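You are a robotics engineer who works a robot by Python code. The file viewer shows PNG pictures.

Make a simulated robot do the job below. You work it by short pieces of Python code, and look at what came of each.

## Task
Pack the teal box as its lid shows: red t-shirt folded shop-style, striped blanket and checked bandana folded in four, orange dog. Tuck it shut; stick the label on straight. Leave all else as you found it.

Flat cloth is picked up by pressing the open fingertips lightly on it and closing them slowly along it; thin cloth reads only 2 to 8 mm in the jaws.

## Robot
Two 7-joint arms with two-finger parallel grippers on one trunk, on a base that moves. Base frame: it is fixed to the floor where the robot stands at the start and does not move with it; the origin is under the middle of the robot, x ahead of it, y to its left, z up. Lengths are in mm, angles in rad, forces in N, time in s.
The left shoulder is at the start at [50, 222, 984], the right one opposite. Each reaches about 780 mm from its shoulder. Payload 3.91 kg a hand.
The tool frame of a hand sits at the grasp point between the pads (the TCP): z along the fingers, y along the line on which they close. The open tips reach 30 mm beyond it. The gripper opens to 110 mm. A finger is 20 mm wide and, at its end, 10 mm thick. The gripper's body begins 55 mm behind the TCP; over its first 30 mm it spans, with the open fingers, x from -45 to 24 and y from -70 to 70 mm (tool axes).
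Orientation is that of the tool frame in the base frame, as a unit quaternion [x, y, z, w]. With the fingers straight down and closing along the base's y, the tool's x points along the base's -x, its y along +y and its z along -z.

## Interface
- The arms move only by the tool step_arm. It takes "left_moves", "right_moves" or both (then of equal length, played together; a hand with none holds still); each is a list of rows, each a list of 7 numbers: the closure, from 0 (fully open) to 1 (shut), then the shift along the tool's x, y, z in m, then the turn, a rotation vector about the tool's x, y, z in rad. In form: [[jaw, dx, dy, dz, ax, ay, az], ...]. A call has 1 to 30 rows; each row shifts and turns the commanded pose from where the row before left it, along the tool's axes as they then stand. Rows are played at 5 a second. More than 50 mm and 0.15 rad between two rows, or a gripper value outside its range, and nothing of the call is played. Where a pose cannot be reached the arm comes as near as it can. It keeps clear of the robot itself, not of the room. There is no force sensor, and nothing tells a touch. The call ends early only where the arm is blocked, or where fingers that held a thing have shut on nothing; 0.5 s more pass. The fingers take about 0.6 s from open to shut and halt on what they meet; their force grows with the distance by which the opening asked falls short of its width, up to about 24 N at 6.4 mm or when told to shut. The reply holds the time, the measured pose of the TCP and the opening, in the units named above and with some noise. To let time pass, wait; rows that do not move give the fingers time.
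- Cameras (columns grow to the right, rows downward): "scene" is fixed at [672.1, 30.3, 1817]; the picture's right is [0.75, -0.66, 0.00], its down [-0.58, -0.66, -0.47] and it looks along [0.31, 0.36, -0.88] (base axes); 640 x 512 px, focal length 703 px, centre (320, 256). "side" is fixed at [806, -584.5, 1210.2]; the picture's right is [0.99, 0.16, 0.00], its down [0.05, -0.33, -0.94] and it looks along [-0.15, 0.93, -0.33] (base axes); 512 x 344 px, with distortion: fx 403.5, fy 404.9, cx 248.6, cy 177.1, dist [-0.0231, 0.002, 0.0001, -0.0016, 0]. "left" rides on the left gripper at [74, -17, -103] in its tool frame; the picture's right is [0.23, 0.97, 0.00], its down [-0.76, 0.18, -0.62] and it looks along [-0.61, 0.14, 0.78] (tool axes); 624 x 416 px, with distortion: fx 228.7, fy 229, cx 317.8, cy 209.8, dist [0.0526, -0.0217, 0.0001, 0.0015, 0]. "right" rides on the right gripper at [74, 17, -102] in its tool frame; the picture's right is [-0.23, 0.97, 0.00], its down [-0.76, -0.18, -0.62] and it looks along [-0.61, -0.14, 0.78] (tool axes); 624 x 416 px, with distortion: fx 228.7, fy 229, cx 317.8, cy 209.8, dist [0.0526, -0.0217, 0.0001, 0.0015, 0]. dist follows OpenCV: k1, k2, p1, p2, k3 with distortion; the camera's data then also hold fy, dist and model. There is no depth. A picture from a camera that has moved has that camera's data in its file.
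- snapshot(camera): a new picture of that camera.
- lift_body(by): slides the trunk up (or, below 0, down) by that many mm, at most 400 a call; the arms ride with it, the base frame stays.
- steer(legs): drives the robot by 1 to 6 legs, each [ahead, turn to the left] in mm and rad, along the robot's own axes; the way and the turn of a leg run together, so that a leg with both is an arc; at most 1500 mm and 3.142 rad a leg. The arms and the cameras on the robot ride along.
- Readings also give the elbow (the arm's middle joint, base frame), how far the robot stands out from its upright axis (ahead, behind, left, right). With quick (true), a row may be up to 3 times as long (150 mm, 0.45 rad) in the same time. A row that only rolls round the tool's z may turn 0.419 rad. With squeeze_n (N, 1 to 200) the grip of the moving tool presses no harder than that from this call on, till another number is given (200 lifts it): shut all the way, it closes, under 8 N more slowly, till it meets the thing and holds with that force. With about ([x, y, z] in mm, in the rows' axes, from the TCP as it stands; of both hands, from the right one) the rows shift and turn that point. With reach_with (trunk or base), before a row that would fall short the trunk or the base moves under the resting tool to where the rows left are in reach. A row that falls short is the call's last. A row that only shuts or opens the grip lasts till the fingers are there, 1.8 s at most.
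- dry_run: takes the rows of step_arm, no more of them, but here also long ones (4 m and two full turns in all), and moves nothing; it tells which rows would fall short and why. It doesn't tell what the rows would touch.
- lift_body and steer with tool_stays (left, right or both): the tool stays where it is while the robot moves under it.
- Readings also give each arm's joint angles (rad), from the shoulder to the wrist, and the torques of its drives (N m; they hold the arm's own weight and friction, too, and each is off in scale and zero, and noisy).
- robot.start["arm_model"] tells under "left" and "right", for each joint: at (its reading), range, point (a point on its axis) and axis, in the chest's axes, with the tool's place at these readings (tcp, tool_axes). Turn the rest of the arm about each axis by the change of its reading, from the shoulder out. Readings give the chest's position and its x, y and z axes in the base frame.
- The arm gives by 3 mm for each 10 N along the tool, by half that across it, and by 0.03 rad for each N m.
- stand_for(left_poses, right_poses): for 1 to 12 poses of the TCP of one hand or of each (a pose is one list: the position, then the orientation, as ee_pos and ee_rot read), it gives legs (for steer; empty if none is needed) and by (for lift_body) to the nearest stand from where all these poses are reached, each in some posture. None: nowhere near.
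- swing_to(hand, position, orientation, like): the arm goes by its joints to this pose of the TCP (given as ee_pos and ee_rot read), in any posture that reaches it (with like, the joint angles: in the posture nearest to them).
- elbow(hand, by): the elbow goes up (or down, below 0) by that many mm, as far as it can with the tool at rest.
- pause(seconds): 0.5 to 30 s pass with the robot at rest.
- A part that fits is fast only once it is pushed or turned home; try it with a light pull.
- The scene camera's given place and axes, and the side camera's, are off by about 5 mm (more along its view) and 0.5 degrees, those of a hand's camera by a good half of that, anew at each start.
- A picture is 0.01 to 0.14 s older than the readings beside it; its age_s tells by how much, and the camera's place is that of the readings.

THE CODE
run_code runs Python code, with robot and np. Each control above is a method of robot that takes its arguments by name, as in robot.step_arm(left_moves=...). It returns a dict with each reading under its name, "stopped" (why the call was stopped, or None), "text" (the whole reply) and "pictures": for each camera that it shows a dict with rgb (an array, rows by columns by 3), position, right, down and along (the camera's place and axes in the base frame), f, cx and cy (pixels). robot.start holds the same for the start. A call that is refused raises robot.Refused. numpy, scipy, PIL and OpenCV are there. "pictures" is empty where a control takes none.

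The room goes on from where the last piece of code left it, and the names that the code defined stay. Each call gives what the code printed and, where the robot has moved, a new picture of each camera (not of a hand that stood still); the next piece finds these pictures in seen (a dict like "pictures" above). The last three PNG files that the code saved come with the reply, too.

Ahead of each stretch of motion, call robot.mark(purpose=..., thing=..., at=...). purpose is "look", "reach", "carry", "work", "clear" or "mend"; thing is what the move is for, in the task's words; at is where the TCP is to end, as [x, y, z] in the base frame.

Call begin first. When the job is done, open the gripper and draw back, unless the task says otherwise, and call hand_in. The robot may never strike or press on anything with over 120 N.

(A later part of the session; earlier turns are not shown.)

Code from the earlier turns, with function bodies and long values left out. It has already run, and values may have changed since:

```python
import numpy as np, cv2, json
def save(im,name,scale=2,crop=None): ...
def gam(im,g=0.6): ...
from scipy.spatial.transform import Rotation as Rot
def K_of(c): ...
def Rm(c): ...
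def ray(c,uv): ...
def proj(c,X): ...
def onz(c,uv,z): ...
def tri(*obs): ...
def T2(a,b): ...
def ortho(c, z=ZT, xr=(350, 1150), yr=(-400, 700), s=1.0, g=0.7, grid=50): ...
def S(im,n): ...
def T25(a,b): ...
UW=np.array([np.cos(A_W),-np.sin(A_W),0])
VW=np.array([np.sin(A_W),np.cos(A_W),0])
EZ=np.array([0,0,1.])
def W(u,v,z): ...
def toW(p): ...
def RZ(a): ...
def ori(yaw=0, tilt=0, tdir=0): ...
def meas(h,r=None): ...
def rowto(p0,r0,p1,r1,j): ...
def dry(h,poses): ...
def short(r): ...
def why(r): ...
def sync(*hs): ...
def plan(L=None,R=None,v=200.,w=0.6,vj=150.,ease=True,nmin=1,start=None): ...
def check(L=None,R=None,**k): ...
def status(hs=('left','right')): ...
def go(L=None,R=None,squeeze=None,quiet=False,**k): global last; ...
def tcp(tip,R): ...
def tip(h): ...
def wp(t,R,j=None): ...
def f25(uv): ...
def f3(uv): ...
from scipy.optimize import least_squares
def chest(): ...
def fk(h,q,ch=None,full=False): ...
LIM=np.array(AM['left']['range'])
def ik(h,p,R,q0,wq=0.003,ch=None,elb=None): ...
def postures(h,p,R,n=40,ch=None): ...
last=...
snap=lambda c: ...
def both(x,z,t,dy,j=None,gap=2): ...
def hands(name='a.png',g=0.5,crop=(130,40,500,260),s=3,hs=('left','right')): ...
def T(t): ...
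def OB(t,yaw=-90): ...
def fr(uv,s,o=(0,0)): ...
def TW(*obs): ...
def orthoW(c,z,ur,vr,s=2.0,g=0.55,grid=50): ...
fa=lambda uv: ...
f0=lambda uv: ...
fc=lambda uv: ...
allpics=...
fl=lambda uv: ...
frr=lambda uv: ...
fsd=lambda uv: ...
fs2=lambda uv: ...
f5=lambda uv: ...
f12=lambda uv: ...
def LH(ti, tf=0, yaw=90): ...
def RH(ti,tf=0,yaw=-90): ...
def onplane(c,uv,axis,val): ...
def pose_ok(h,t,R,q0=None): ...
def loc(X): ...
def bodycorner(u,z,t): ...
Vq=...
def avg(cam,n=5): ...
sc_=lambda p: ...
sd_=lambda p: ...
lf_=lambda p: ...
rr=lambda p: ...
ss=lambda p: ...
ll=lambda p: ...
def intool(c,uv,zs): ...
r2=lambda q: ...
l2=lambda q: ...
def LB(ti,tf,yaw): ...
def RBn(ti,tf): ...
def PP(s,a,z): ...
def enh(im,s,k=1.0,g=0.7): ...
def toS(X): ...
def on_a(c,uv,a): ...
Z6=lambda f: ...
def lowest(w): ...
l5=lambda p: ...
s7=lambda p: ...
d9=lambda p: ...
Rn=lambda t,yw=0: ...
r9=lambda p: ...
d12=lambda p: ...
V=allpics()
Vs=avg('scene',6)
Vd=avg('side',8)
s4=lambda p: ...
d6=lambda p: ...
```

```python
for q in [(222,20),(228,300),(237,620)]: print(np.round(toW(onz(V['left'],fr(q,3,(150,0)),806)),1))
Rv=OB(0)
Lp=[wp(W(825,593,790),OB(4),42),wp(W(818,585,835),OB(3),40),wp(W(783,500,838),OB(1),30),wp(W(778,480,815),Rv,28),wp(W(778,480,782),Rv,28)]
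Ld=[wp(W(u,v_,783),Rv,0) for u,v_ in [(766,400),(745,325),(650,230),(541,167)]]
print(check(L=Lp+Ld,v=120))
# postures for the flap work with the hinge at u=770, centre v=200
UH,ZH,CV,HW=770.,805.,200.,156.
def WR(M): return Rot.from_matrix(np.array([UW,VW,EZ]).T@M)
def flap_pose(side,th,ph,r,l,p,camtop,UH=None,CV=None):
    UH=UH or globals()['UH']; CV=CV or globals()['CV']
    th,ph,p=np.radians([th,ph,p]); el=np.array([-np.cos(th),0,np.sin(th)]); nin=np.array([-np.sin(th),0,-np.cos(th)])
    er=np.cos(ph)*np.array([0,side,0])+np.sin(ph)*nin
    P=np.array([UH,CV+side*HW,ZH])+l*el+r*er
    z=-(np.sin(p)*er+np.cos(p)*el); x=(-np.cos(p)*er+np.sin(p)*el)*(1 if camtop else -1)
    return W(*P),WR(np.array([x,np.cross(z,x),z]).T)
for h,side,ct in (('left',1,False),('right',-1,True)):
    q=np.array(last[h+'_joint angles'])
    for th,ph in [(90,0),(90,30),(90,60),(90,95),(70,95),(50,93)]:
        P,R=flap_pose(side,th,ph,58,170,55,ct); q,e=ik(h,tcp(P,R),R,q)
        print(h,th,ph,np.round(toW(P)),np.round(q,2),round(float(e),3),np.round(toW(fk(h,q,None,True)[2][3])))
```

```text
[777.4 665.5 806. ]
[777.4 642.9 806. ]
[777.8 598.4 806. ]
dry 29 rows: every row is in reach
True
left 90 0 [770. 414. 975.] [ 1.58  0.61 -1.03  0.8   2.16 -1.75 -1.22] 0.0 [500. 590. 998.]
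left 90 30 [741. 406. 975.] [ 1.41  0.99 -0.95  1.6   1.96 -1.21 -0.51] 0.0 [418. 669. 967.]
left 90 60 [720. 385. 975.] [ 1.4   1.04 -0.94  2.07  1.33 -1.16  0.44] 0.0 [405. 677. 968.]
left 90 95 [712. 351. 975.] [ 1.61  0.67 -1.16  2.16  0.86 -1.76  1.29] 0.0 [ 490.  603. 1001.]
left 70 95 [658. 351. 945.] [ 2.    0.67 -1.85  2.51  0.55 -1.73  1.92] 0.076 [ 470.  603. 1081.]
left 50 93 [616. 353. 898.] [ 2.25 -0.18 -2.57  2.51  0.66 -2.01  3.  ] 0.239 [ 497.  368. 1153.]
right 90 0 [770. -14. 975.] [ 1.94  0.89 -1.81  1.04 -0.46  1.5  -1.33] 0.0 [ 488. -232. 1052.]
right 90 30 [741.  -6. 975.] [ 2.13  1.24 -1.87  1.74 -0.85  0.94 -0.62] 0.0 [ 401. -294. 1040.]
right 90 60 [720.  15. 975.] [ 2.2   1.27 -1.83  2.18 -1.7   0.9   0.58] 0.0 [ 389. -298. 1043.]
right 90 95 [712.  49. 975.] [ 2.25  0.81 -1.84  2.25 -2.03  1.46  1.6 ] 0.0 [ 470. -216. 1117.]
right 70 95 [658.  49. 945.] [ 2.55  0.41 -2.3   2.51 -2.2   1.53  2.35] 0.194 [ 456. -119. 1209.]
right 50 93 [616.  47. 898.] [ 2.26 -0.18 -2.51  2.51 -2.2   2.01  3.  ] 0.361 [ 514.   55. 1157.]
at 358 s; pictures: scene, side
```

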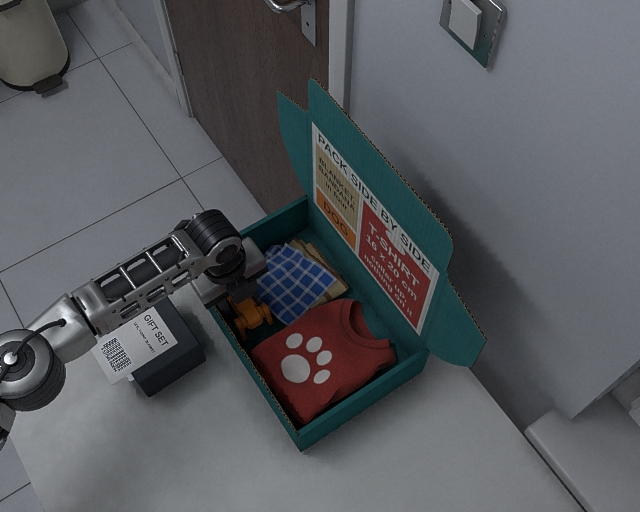

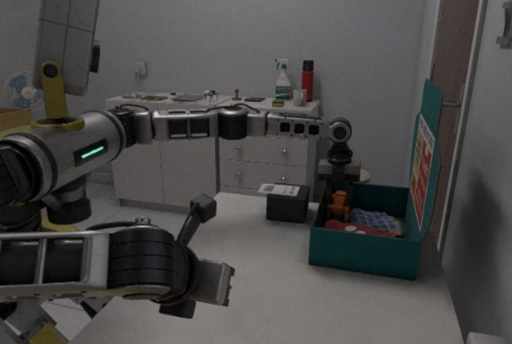

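```python
cp0,cR0=chest()
def ikm(h,p,R,q0,ch):
    # IK that keeps away from joint limits, staying near q0
    Rt=R.as_matrix(); mid=LIM.mean(1); half=(LIM[:,1]-LIM[:,0])/2
    def f(q):
        a,b=fk(h,q,ch)[:2]; m=np.minimum(q-LIM[:,0],LIM[:,1]-q)
        return np.concatenate([(a-p)/50,2*cv2.Rodrigues(b@Rt.T)[0].ravel(),0.004*(q-q0),0.03*np.maximum(0,0.5-m)])
    s=least_squares(f,np.clip(q0,LIM[:,0]+1e-3,LIM[:,1]-1e-3),bounds=(LIM[:,0],LIM[:,1]),max_nfev=50)
    return s.x,np.linalg.norm(s.fun[:6])
seq=[(90,0),(90,30),(90,60),(90,95),(70,95),(50,93)]
q0={'left':np.array([1.6,0.6,-1.3,0.9,2.1,-1.6,-1.1]),'right':np.array([1.9,0.8,-1.8,1.0,-0.5,1.5,-1.3])}
for p_ in (25,40):
  for uh in (790,815,840):
    for dz in (100,170,225):
        ch=(cp0+[0,0,dz],cR0); out=[]
        for h,side,ct in (('left',1,False),('right',-1,True)):
            q=q0[h]; ms=[];es=[]
            for th,ph in seq:
                P,R=flap_pose(side,th,ph,58,155,p_,ct,UH=uh,CV=190); q,e=ikm(h,tcp(P,R),R,q,ch)
                m=np.minimum(q-LIM[:,0],LIM[:,1]-q); ms.append((round(float(m.min()),2),int(m.argmin())+1)); es.append(e)
            out.append((h,min(ms),int(np.argmin([m[0] for m in ms])),round(max(es),3)))
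        print(p_,uh,dz,out)
```

```text
25 790 100 [('left', (0.05, 4), 5, np.float64(0.0)), ('right', (0.0, 4), 5, np.float64(0.221))]
25 790 170 [('left', (0.19, 4), 5, np.float64(0.0)), ('right', (0.0, 3), 5, np.float64(0.275))]
25 790 225 [('left', (0.34, 4), 5, np.float64(0.0)), ('right', (0.0, 3), 5, np.float64(0.406))]
25 815 100 [('left', (0.12, 4), 5, np.float64(0.0)), ('right', (0.0, 3), 5, np.float64(0.078))]
25 815 170 [('left', (0.26, 4), 5, np.float64(0.0)), ('right', (0.0, 3), 5, np.float64(0.268))]
25 815 225 [('left', (0.41, 4), 5, np.float64(0.0)), ('right', (0.0, 3), 5, np.float64(0.394))]
25 840 100 [('left', (0.11, 4), 0, np.float64(0.061)), ('right', (0.0, 3), 5, np.float64(0.07))]
25 840 170 [('left', (0.12, 4), 0, np.float64(0.016)), ('right', (0.0, 3), 5, np.float64(0.256))]
25 840 225 [('left', (0.11, 4), 0, np.float64(0.035)), ('right', (0.0, 3), 5, np.float64(0.378))]
40 790 100 [('left', (0.11, 4), 5, np.float64(0.0)), ('right', (0.0, 3), 5, np.float64(0.318))]
40 790 170 [('left', (0.22, 4), 4, np.float64(0.0)), ('right', (0.0, 3), 4, np.float64(0.506))]
40 790 225 [('left', (0.32, 4), 4, np.float64(0.0)), ('right', (0.0, 3), 4, np.float64(0.631))]
40 815 100 [('left', (0.18, 4), 5, np.float64(0.0)), ('right', (0.0, 5), 5, np.float64(0.334))]
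40 815 170 [('left', (0.3, 4), 4, np.float64(0.0)), ('right', (0.0, 3), 4, np.float64(0.507))]
40 815 225 [('left', (0.4, 4), 4, np.float64(0.0)), ('right', (0.0, 3), 4, np.float64(0.628))]
40 840 100 [('left', (0.1, 4), 0, np.float64(0.11)), ('right', (0.0, 3), 5, np.float64(0.346))]
40 840 170 [('left', (0.1, 4), 0, np.float64(0.099)), ('right', (0.0, 5), 4, np.float64(0.51))]
40 840 225 [('left', (0.1, 4), 0, np.float64(0.144)), ('right', (0.0, 3), 4, np.float64(0.623))]
at 358 s; pictures: none, as the robot has not moved
```

```python
def lidf(th): t=np.radians(th); return np.array([-np.cos(t),0,np.sin(t)]),np.array([-np.sin(t),0,-np.cos(t)])
def run(h,poses,q,ch):
    ms=[];es=[];qs=[]
    for P,R in poses:
        q,e=ikm(h,tcp(P,R),R,q,ch); m=np.minimum(q-LIM[:,0],LIM[:,1]-q); ms.append((round(float(m.min()),2),int(m.argmin())+1)); es.append(e); qs.append(np.round(q,2))
    return ms,round(float(max(es)),3),qs
for uh,cv in ((800,190),(815,190),(815,210)):
  for dz in (120,170,210):
    ch=(cp0+[0,0,dz],cR0)
    Lq=[flap_pose(1,th,ph,58,150,38,False,UH=uh,CV=cv) for th,ph in seq]
    Rq_=[(flap_pose(-1,th,ph,62,150,0,True,UH=uh,CV=cv)[0],RH(50,0)) for th,ph in seq]
    for th,tf,d in [(50,0,50),(50,0,-35),(35,15,-35),(19,31,-35),(14,33,-35),(10,10,-10),(0,0,0)]:
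        el,nin=lidf(th); C=np.array([uh,cv-30,ZH])+228*el; R=RH(0,tf); Rq_.append((W(*C)-d*R.apply([0,0,1]),R))
    a=run('left',Lq,q0['left'],ch); b=run('right',Rq_,q0['right'],ch)
    print(uh,cv,dz,'L',a[0],a[1]); print('      R',b[0],b[1])
```

```text
800 190 120 L [(0.48, 6), (0.9, 6), (0.63, 4), (0.57, 4), (0.21, 4), (0.19, 4)] 0.0
      R [(0.6, 6), (0.71, 6), (0.59, 3), (0.62, 3), (0.59, 3), (0.56, 3), (0.52, 6), (0.63, 3), (0.46, 4), (0.25, 4), (0.24, 4), (0.39, 4), (0.52, 4)] 0.0
800 190 170 L [(0.5, 6), (0.92, 6), (0.63, 4), (0.57, 4), (0.27, 4), (0.33, 4)] 0.0
      R [(0.64, 6), (0.76, 6), (0.67, 3), (0.7, 3), (0.66, 3), (0.64, 3), (0.51, 6), (0.62, 6), (0.47, 4), (0.31, 4), (0.32, 4), (0.44, 4), (0.58, 4)] 0.0
800 190 210 L [(0.54, 6), (0.96, 6), (0.65, 4), (0.57, 6), (0.34, 4), (0.45, 4)] 0.0
      R [(0.67, 6), (0.78, 6), (0.8, 3), (0.85, 3), (0.81, 3), (0.85, 4), (0.51, 6), (0.61, 6), (0.5, 4), (0.38, 4), (0.32, 5), (0.5, 4), (0.59, 3)] 0.0
815 190 120 L [(0.46, 6), (0.91, 5), (0.7, 4), (0.63, 4), (0.26, 4), (0.23, 4)] 0.0
      R [(0.55, 6), (0.66, 3), (0.52, 3), (0.55, 3), (0.52, 3), (0.51, 3), (0.51, 6), (0.61, 3), (0.51, 4), (0.29, 4), (0.28, 4), (0.44, 4), (0.57, 4)] 0.0
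815 190 170 L [(0.49, 6), (0.96, 6), (0.7, 4), (0.63, 4), (0.32, 4), (0.37, 4)] 0.0
      R [(0.59, 6), (0.73, 6), (0.63, 3), (0.65, 3), (0.62, 3), (0.67, 3), (0.5, 6), (0.61, 6), (0.52, 4), (0.35, 4), (0.36, 4), (0.48, 4), (0.63, 4)] 0.0
815 190 210 L [(0.5, 4), (0.98, 6), (0.72, 4), (0.61, 6), (0.39, 4), (0.49, 4)] 0.0
      R [(0.6, 6), (0.75, 6), (0.66, 3), (0.68, 3), (0.65, 3), (0.63, 3), (0.51, 6), (0.61, 6), (0.55, 4), (0.42, 5), (0.33, 5), (0.54, 4), (0.6, 3)] 0.0
815 210 120 L [(0.43, 6), (0.81, 5), (0.71, 4), (0.61, 4), (0.24, 4), (0.21, 4)] 0.0
      R [(0.6, 6), (0.7, 3), (0.68, 3), (0.73, 3), (0.67, 3), (0.7, 3), (0.51, 6), (0.62, 3), (0.56, 4), (0.34, 4), (0.33, 4), (0.48, 4), (0.62, 3)] 0.0
815 210 170 L [(0.47, 6), (0.96, 5), (0.71, 4), (0.61, 4), (0.3, 4), (0.35, 4)] 0.0
      R [(0.64, 6), (0.76, 3), (0.62, 3), (0.65, 3), (0.63, 3), (0.67, 3), (0.56, 6), (0.65, 3), (0.57, 4), (0.4, 4), (0.41, 4), (0.53, 4), (0.63, 3)] 0.0
815 210 210 L [(0.42, 4), (1.01, 6), (0.73, 4), (0.64, 4), (0.37, 4), (0.47, 4)] 0.0
      R [(0.66, 6), (0.79, 6), (0.79, 3), (0.83, 3), (0.79, 3), (0.87, 3), (0.52, 6), (0.62, 6), (0.6, 4), (0.45, 5), (0.37, 5), (0.59, 4), (0.59, 3)] 0.0
at 358 s; pictures: none, as the robot has not moved
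```

```python
status()
a=snap('scene'); b=snap('side'); c=snap('left')
save(a['rgb'],'a.png',2); save(b['rgb'],'b.png',2); save(c['rgb'],'c.png',2)
```

```text
left tcp [889.2 483.4 786.8] err [-1.28  0.94 -0.43] rot err mrad [-5.5   2.87  1.32] grip 41.0 | q [1.587, 0.48, -1.696, 0.476, 1.693, -1.466, -1.639] | tq [19.29, -0.4, 4.08, -0.7, -0.01, -0.13, -0.07] elbow [589.0, 483.0, 986.0]
right tcp [ 669.9 -125.1  885.1] err [0.44 0.04 0.82] rot err mrad [ 0.41 -5.37  3.16] grip 36.7 | q [1.902, 1.232, -1.916, 1.646, -0.634, 1.201, -1.304] | tq [14.45, -2.25, 6.98, -0.51, 0.77, -0.25, -0.11] elbow [372.0, -343.0, 1016.0]
t 357.6 chest [243.3, 163.7, 984.2]
at 358 s; pictures: a.png, b.png, c.png
```

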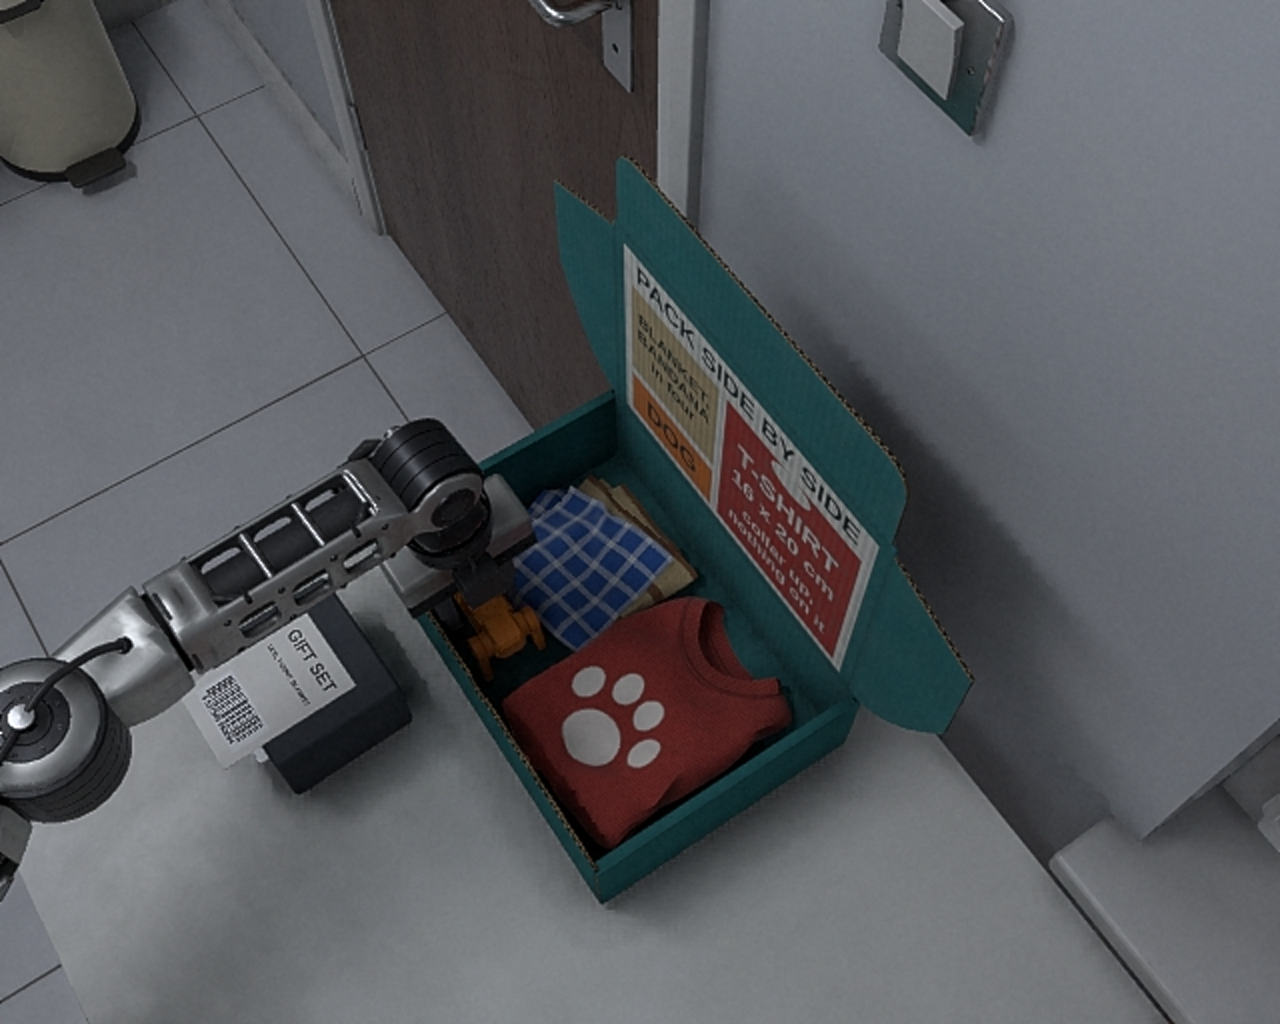

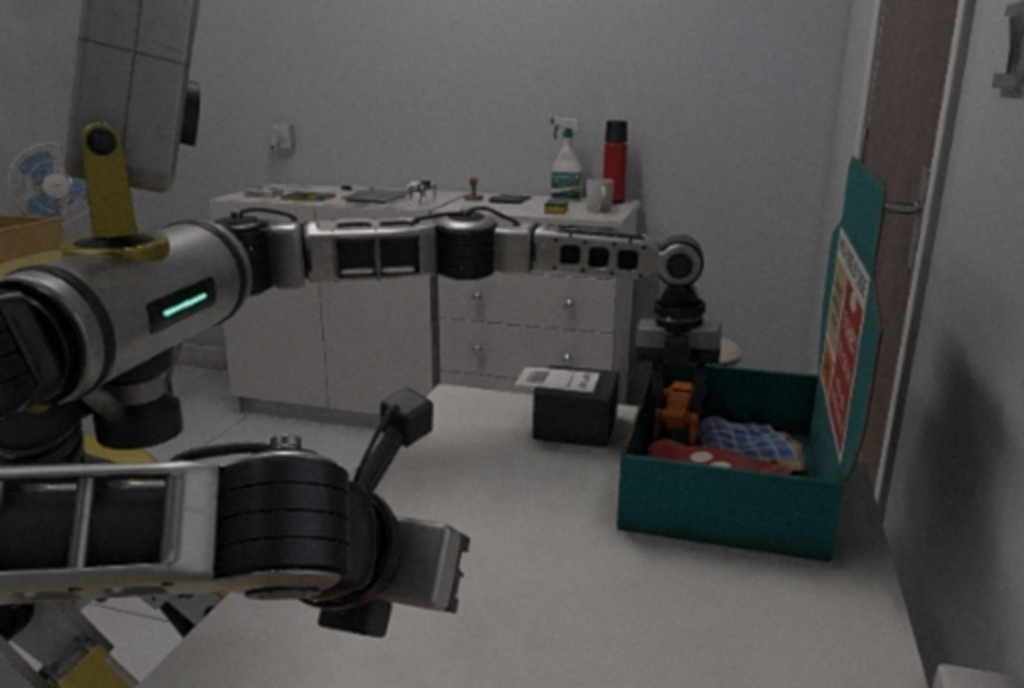

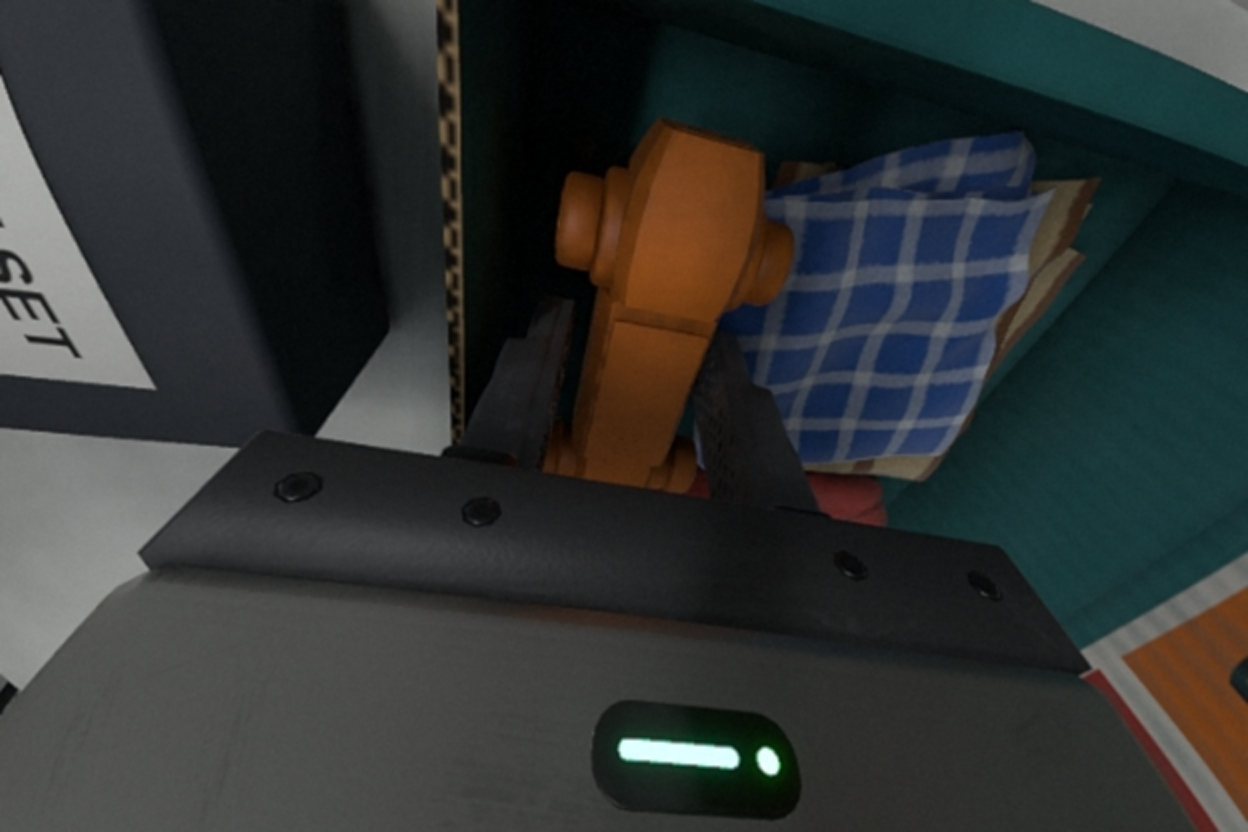

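```python
L=[wp(W(825,593,790),OB(4),42),wp(W(818,585,835),OB(4),42),wp(W(783,500,838),OB(1),32),wp(W(778,480,815),OB(0),28),wp(W(778,480,782),OB(0),28)]
check(L=L+[wp(W(766,400,783),OB(0)),wp(W(745,325,783),OB(0)),wp(W(660,235,783),OB(0)),wp(W(586,170,783),OB(0))])
```

```text
dry 17 rows: every row is in reach
at 358 s; pictures: scene, side
```

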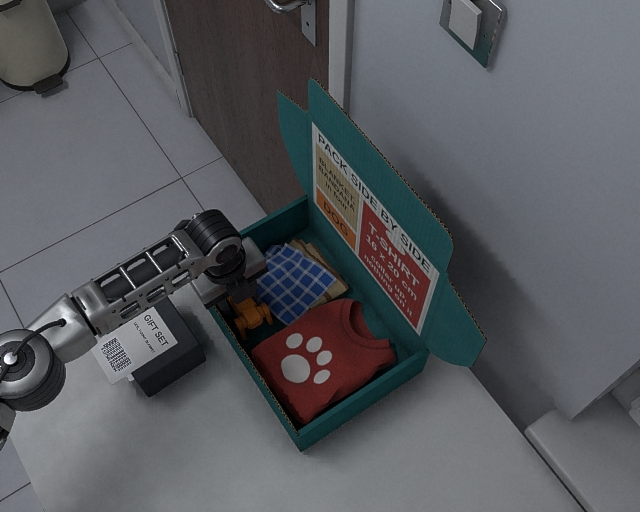

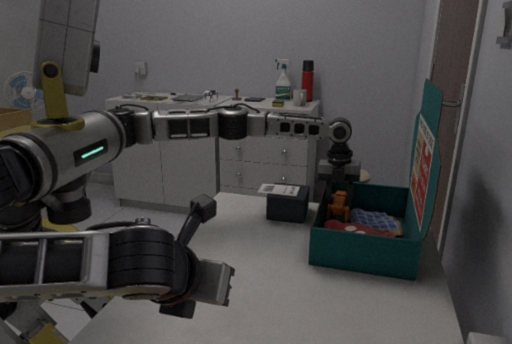

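```python
robot.mark(purpose='reach',thing='teal box (front wall)',at=list(map(float,tcp(W(778,480,782),OB(0)))))
go(L=[wp(W(825,593,790),OB(4),42),wp(W(820,588,835),OB(4),42),wp(W(783,500,840),OB(1),32),wp(W(778,480,818),OB(0),28),wp(W(778,480,782),OB(0),28)],v=[90,160,220,150,110])
c=snap('left'); save(gam(c['rgb']),'c.png',2)
```

```text
left tcp [833.  376.7 811.8] err [-0.28  0.77 -0.2 ] rot err mrad [-1.14  4.33  3.02] grip 29.2 | q [1.682, 0.572, -1.73, 1.059, 1.703, -1.534, -1.154] | tq [18.01, -0.52, 6.81, -0.85, -0.05, -0.18, -0.14] elbow [577.0, 509.0, 1011.0]
t 360.2 chest [243.3, 163.7, 984.7]
at 360 s; pictures: scene, left, side, c.png
```

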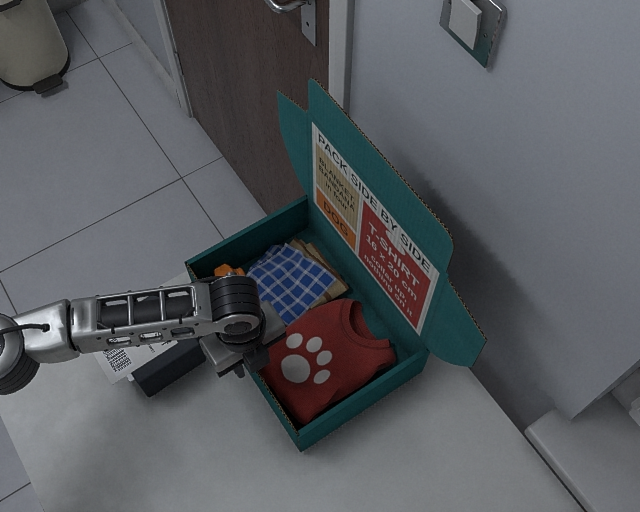

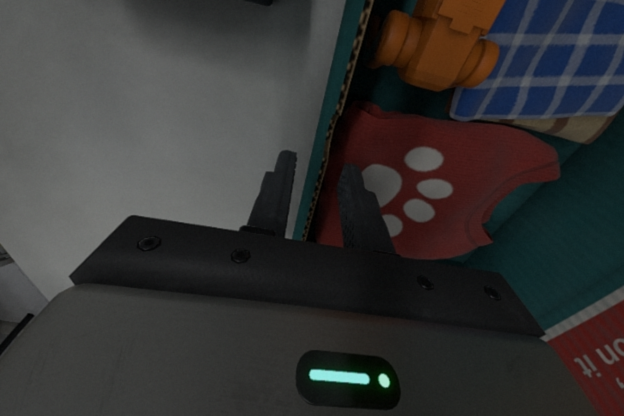

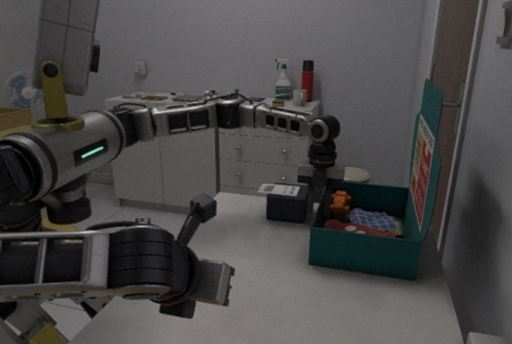

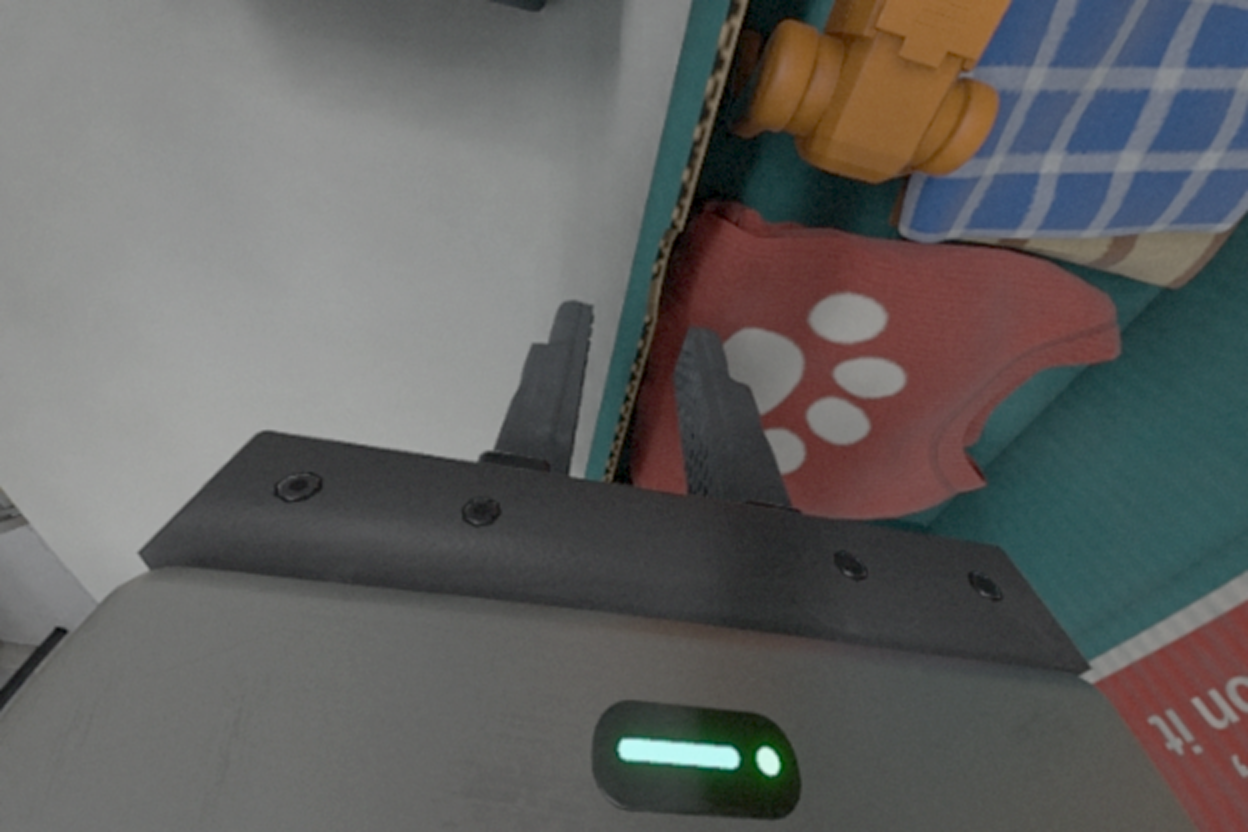

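```python
robot.mark(purpose='carry',thing='teal box (slide it within reach of both hands)',at=list(map(float,tcp(W(586,170,783),OB(0)))))
go(L=[(None,None,0)],quiet=True)
print(last['left_grip_width'])
go(L=[wp(W(772,400,783),OB(0),0)],v=90)
c=snap('left'); save(gam(c['rgb']),'c.png',2)
```

```text
2.7
left tcp [816.7 298.4 812.8] err [-0.34  1.04 -0.2 ] rot err mrad [0.36 5.64 4.52] grip 2.7 | q [1.67, 0.454, -1.693, 1.127, 1.688, -1.543, -0.962] | tq [19.9, -0.84, 8.03, -0.86, 0.07, -0.2, -0.16] elbow [590.0, 476.0, 1010.0]
t 363.3 chest [243.4, 163.7, 984.6]
at 363 s; pictures: scene, left, side, c.png
```

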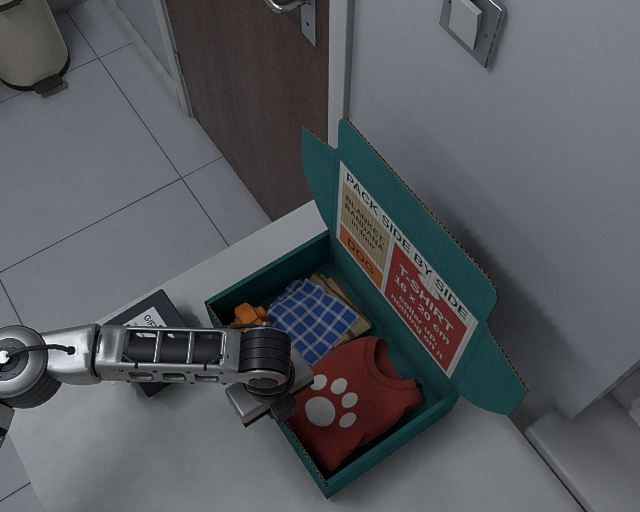

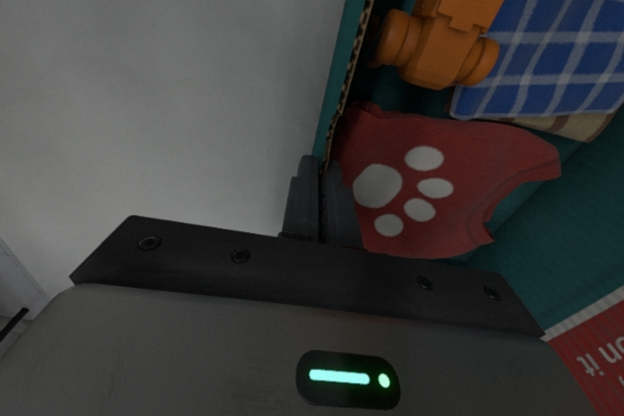

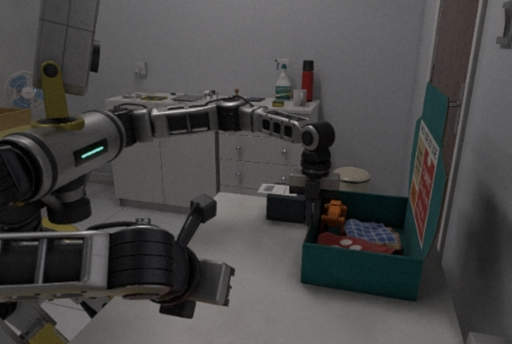

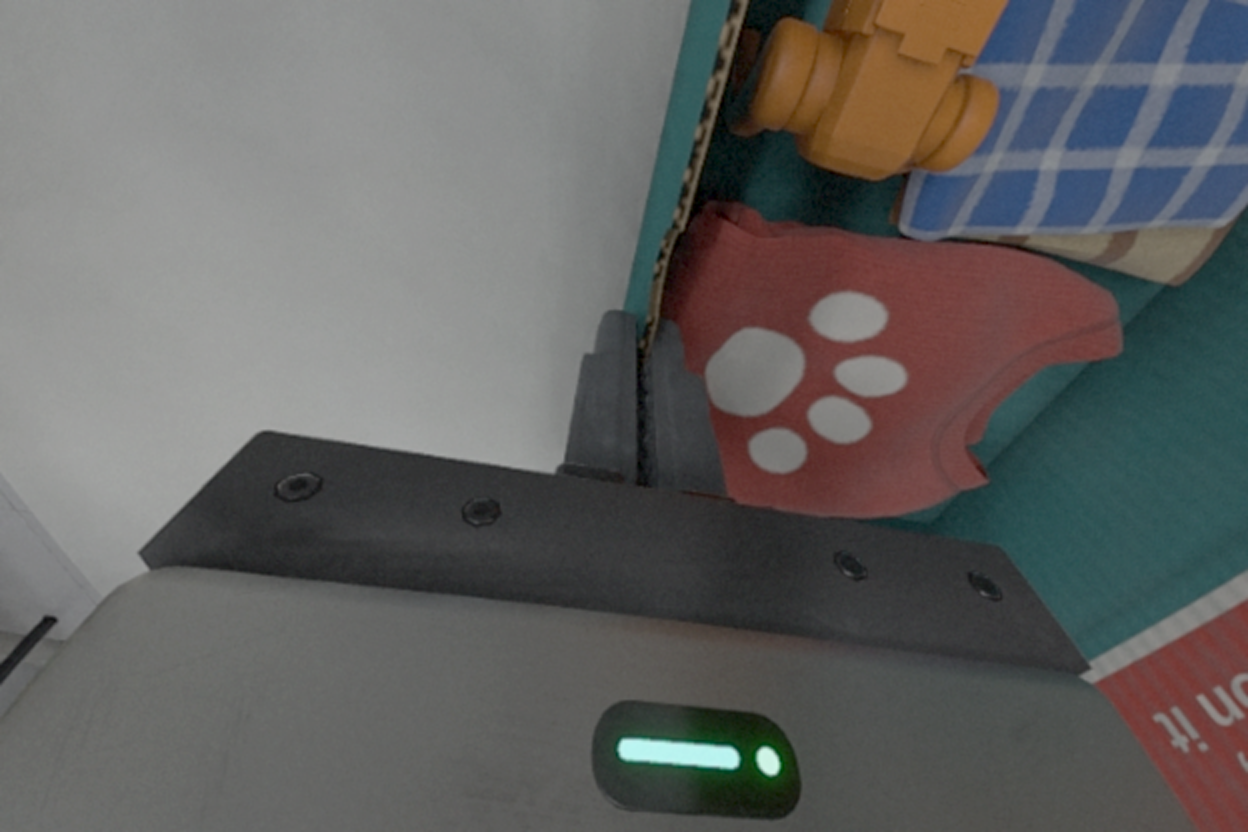

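```python
sc0=avg('scene',4); sd0=avg('side',4)
go(L=[wp(W(748,322,783),OB(0),0),wp(W(668,238,783),OB(0),0),wp(W(586,170,783),OB(0),0)],v=110)
c=snap('left'); save(gam(c['rgb']),'c.png',2)
r=snap('right'); save(gam(r['rgb']),'r.png',2)
```

```text
left tcp [603.8  94.  813.5] err [0.8 0.8 0.5] rot err mrad [-1.32  1.5   3.02] grip 2.7 | q [1.74, 0.131, -1.682, 1.716, 1.728, -1.459, -0.063] | tq [14.71, 0.24, 8.73, -1.42, -0.03, -0.21, -0.09] elbow [602.0, 381.0, 1033.0]
t 366.9 chest [243.4, 163.7, 984.5]
at 367 s; pictures: scene, left, side, c.png, r.png
```

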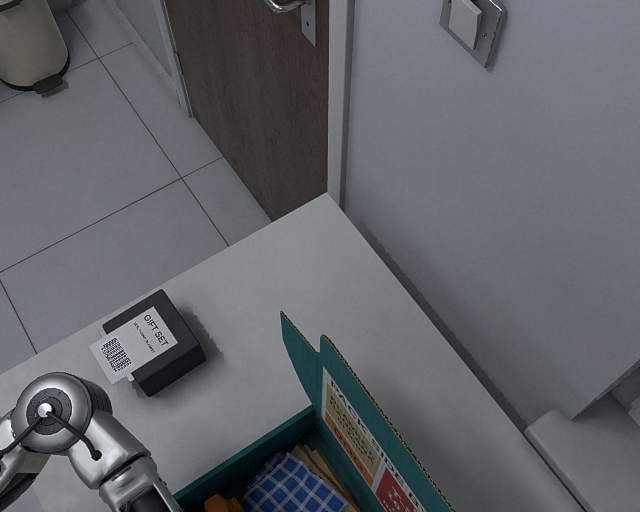

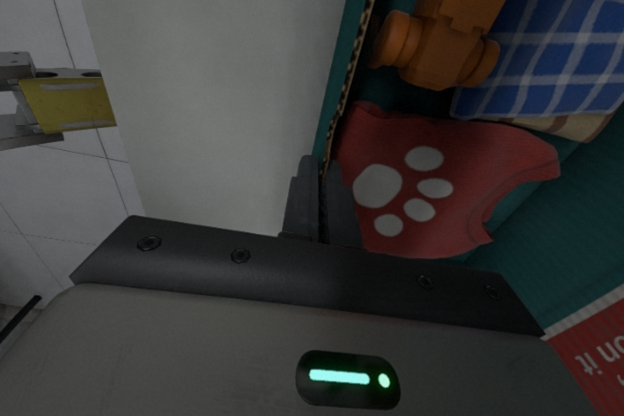

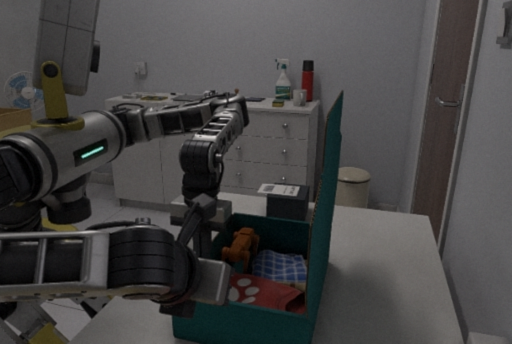

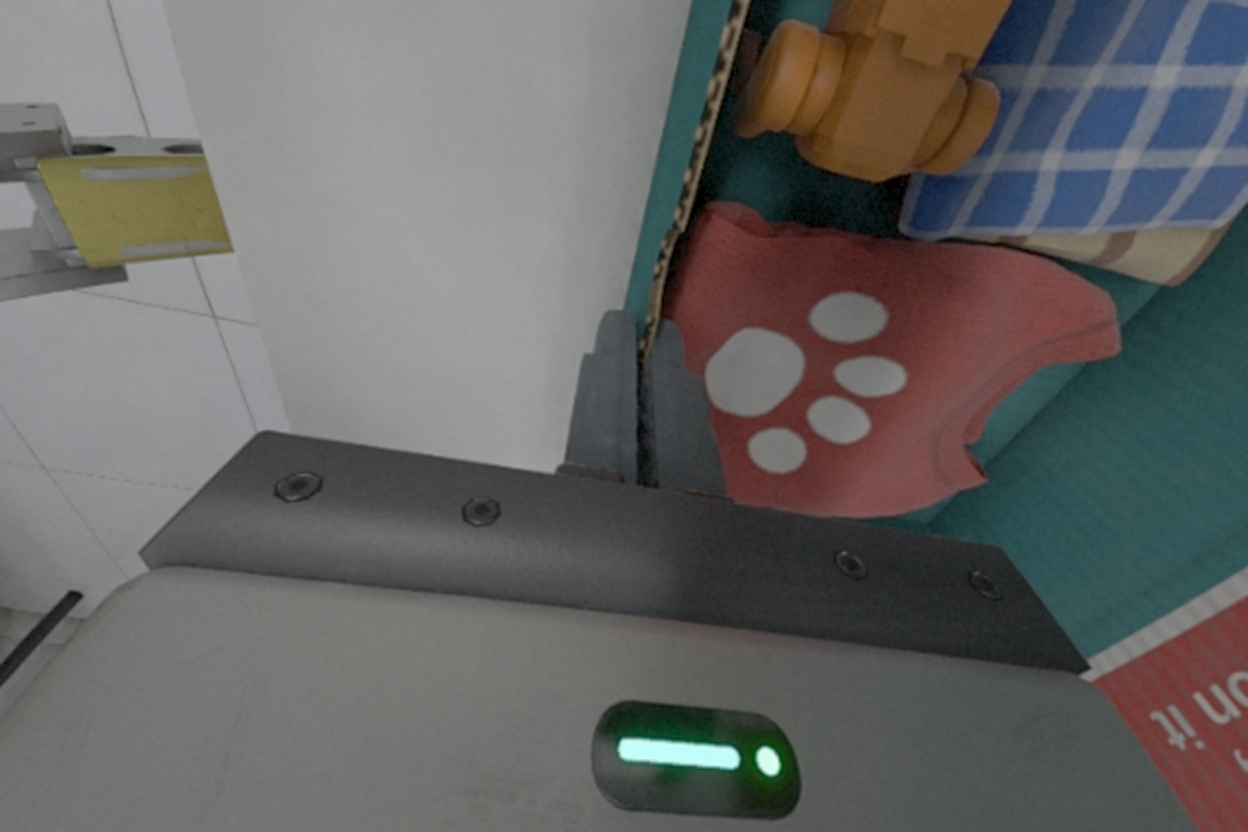

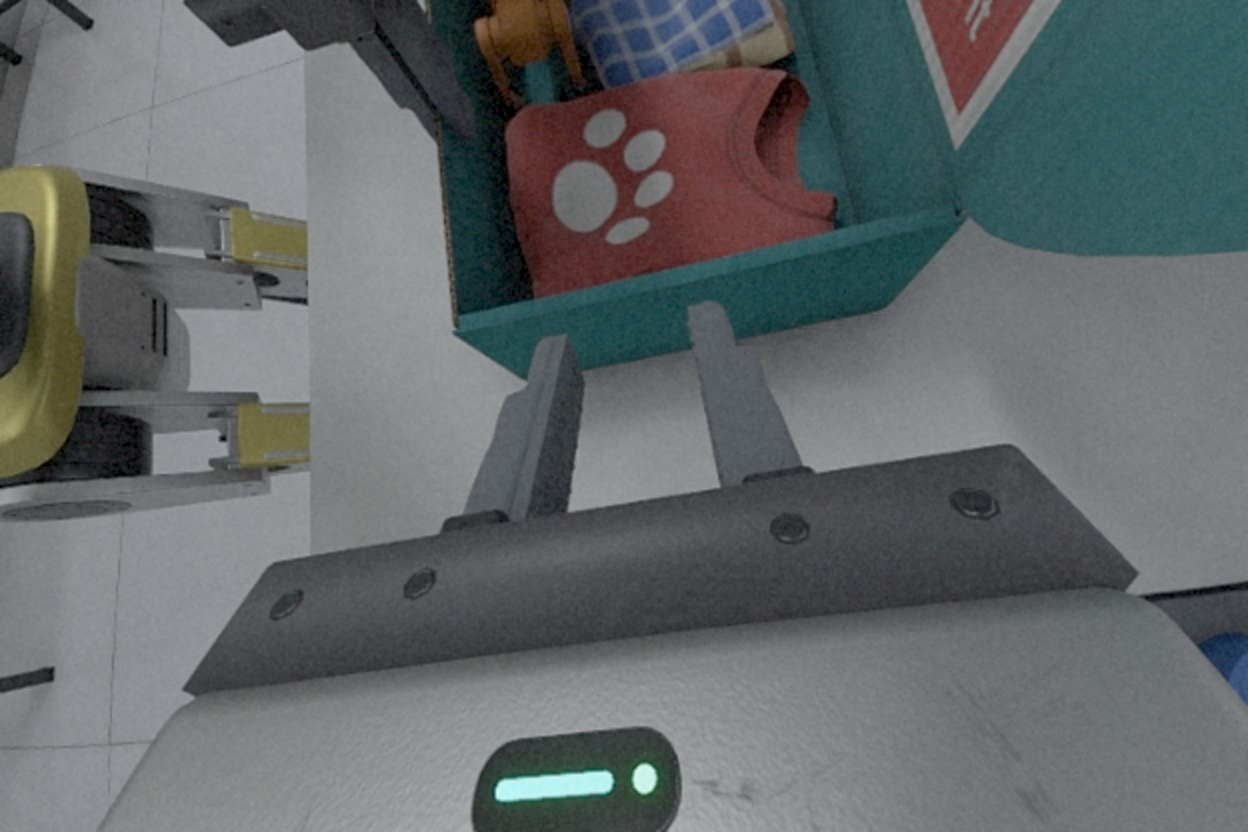

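```python
r=avg('right',5); sc=avg('scene',5); sd=avg('side',5); lc=avg('left',4)
save(enh(r['rgb'][60:200,210:520],4),'r.png',1)
save(enh(sc['rgb'][290:512,160:470],4),'a.png',1)
save(enh(sd['rgb'][70:344,150:400],4),'b.png',1)
```

```text
at 367 s; pictures: r.png, a.png, b.png
```

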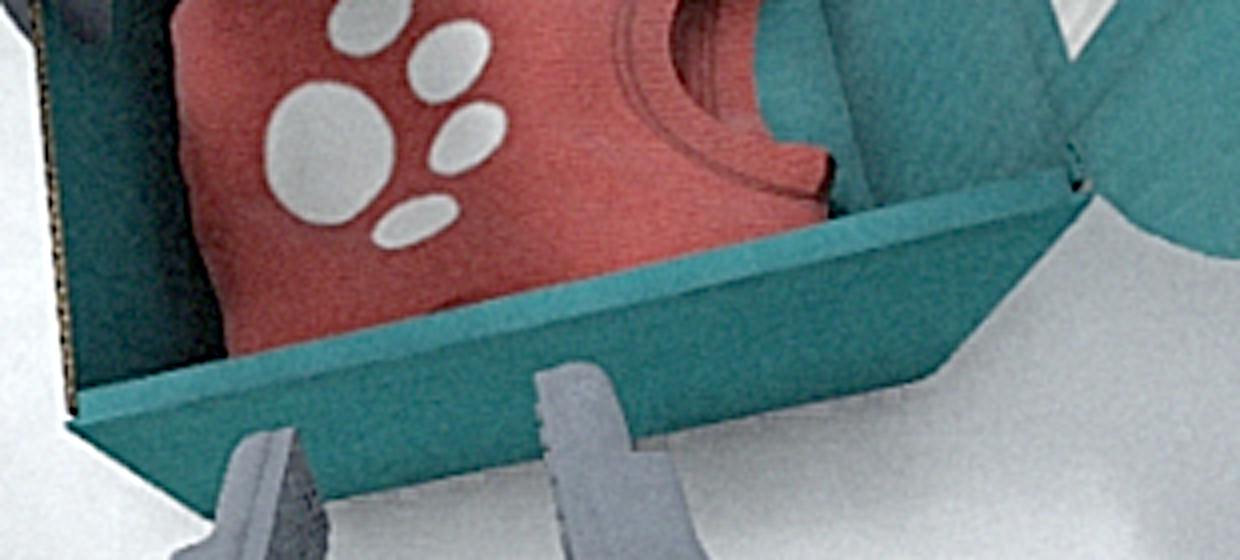

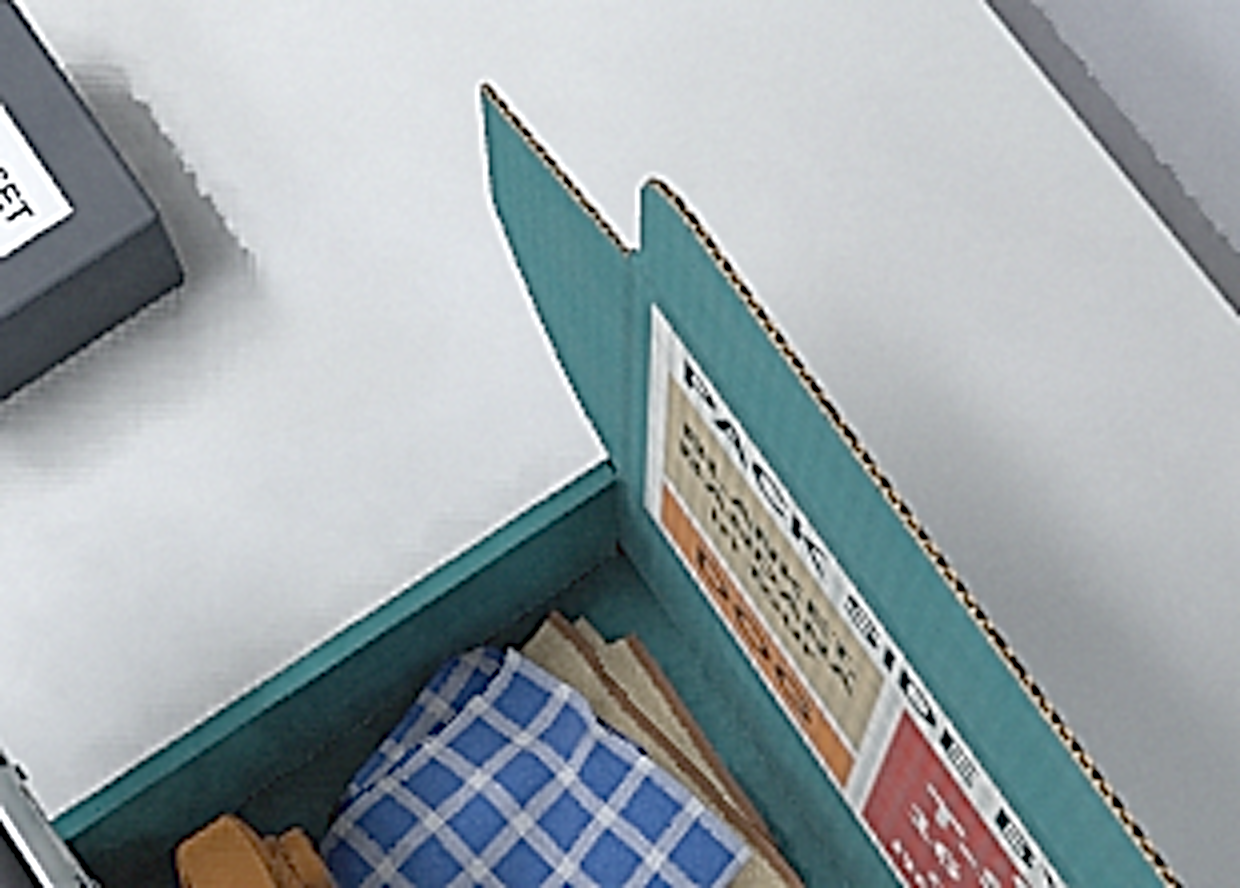

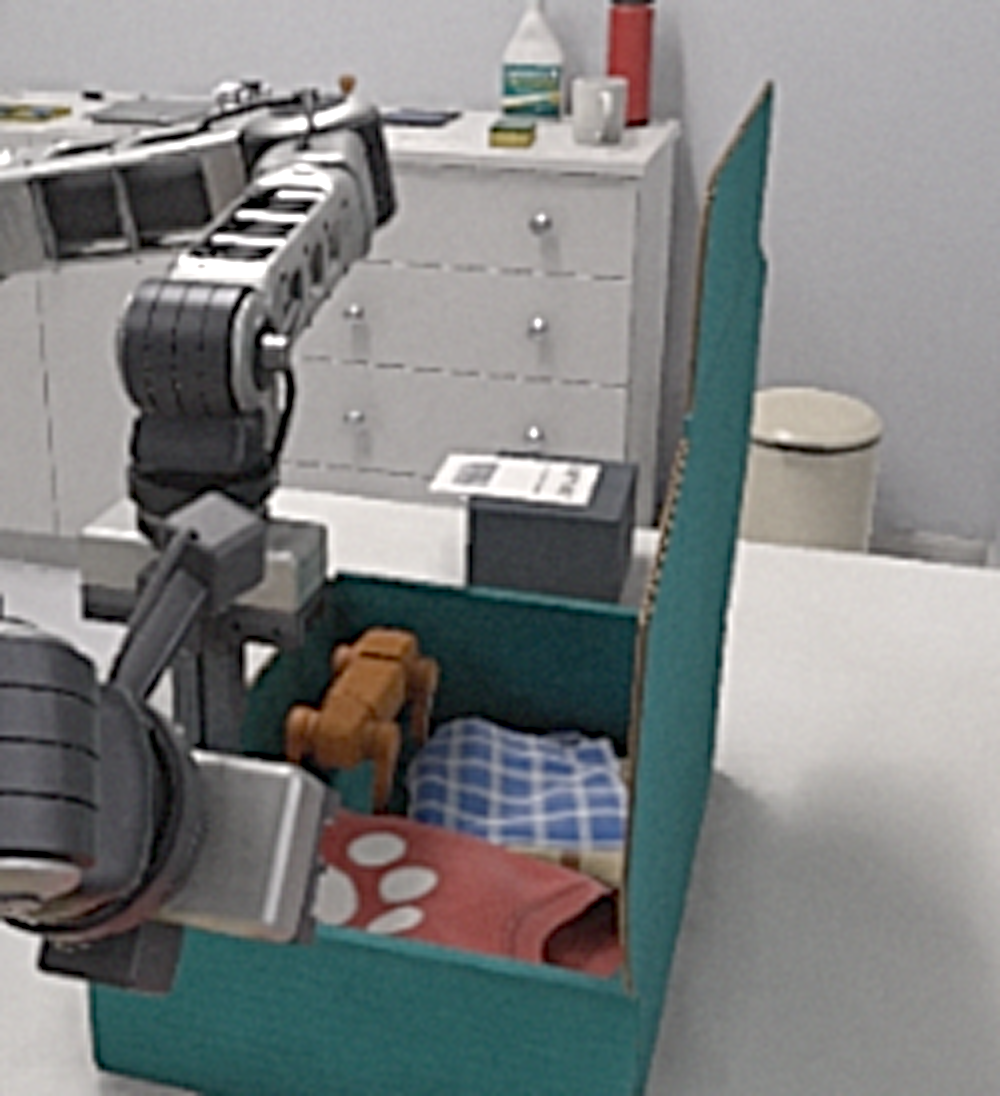

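```python
o=(210,60)
for n,uv,z in [('FR outer top',(68,424),805),('BR outer top',(1090,195),805),('FR inner',(80,392),806),('BR inner',(1068,170),806),('BR bottom',(935,377),711.2),('bottom mid',(330,500),711.2),('front edge',(40,10),806),('front edge2',(73,410),806)]:
    print(n,onplane(r,fr(uv,4,o),2,z))
o=(160,290)
for n,uv,z in [('BL outer top',(607,460),806),('L outer',(55,820),806),('BL inner',(615,478),806),('L inner',(66,838),806),('flap corner',(486,87),805+194),('crease top',(634,253),805+222),('front flap top',(655,182),1112),('ff2',(1170,880),1112)]:
    print(n,onplane(sc,fr(uv,4,o),2,z))
o=(150,70)
print(TW((sc,fr((655,182),4,(160,290))),(sd,fr((770,85),4,o))))
for n,uv,v in [('R flap corner',(643,615),-36.5),('R flap low',(628,985),20),('R crease top',(685,440),47.5),('ff R top',(712,188),65),('BR bottom',(645,1090),32)]:
    print(n,onplane(sd,fr(uv,4,o),1,v))
print('left tip',toW(tip('left')))
for uv in [(737,5),(660,290)]: print(onplane(lc,fr(uv,2),2,806))
```

```text
FR outer top [582.4  35.7 805. ]
BR outer top [822.3  36.8 805. ]
FR inner [586.7  43.1 806. ]
BR inner [819.1  43.1 806. ]
BR bottom [823.4  37.1 711.2]
bottom mid [624.6  36.  711.2]
front edge [583.5 157.8 806. ]
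front edge2 [584.5  38.6 806. ]
BL outer top [817.8 370.6 806. ]
L outer [589.6 371.  806. ]
BL inner [816.5 363.4 806. ]
L inner [589.9 363.7 806. ]
flap corner [822.8 443.9 999. ]
crease top [ 825.1  362.9 1027. ]
front flap top [ 823.5  350.  1112. ]
ff2 [ 825.9  133.8 1112. ]
(array([ 821.56,  351.1 , 1106.8 ]), [3.0, 3.0])
R flap corner [819.2 -36.5 997.8]
R flap low [814.6  20.  820.3]
R crease top [ 819.6   47.5 1024.4]
ff R top [ 821.5   65.  1107.6]
BR bottom [822.1  32.  763.8]
left tip [586.65 170.85 783.5 ]
[585.9 254.2 806. ]
[586.5 201.4 806. ]
at 367 s; pictures: none, as the robot has not moved
```

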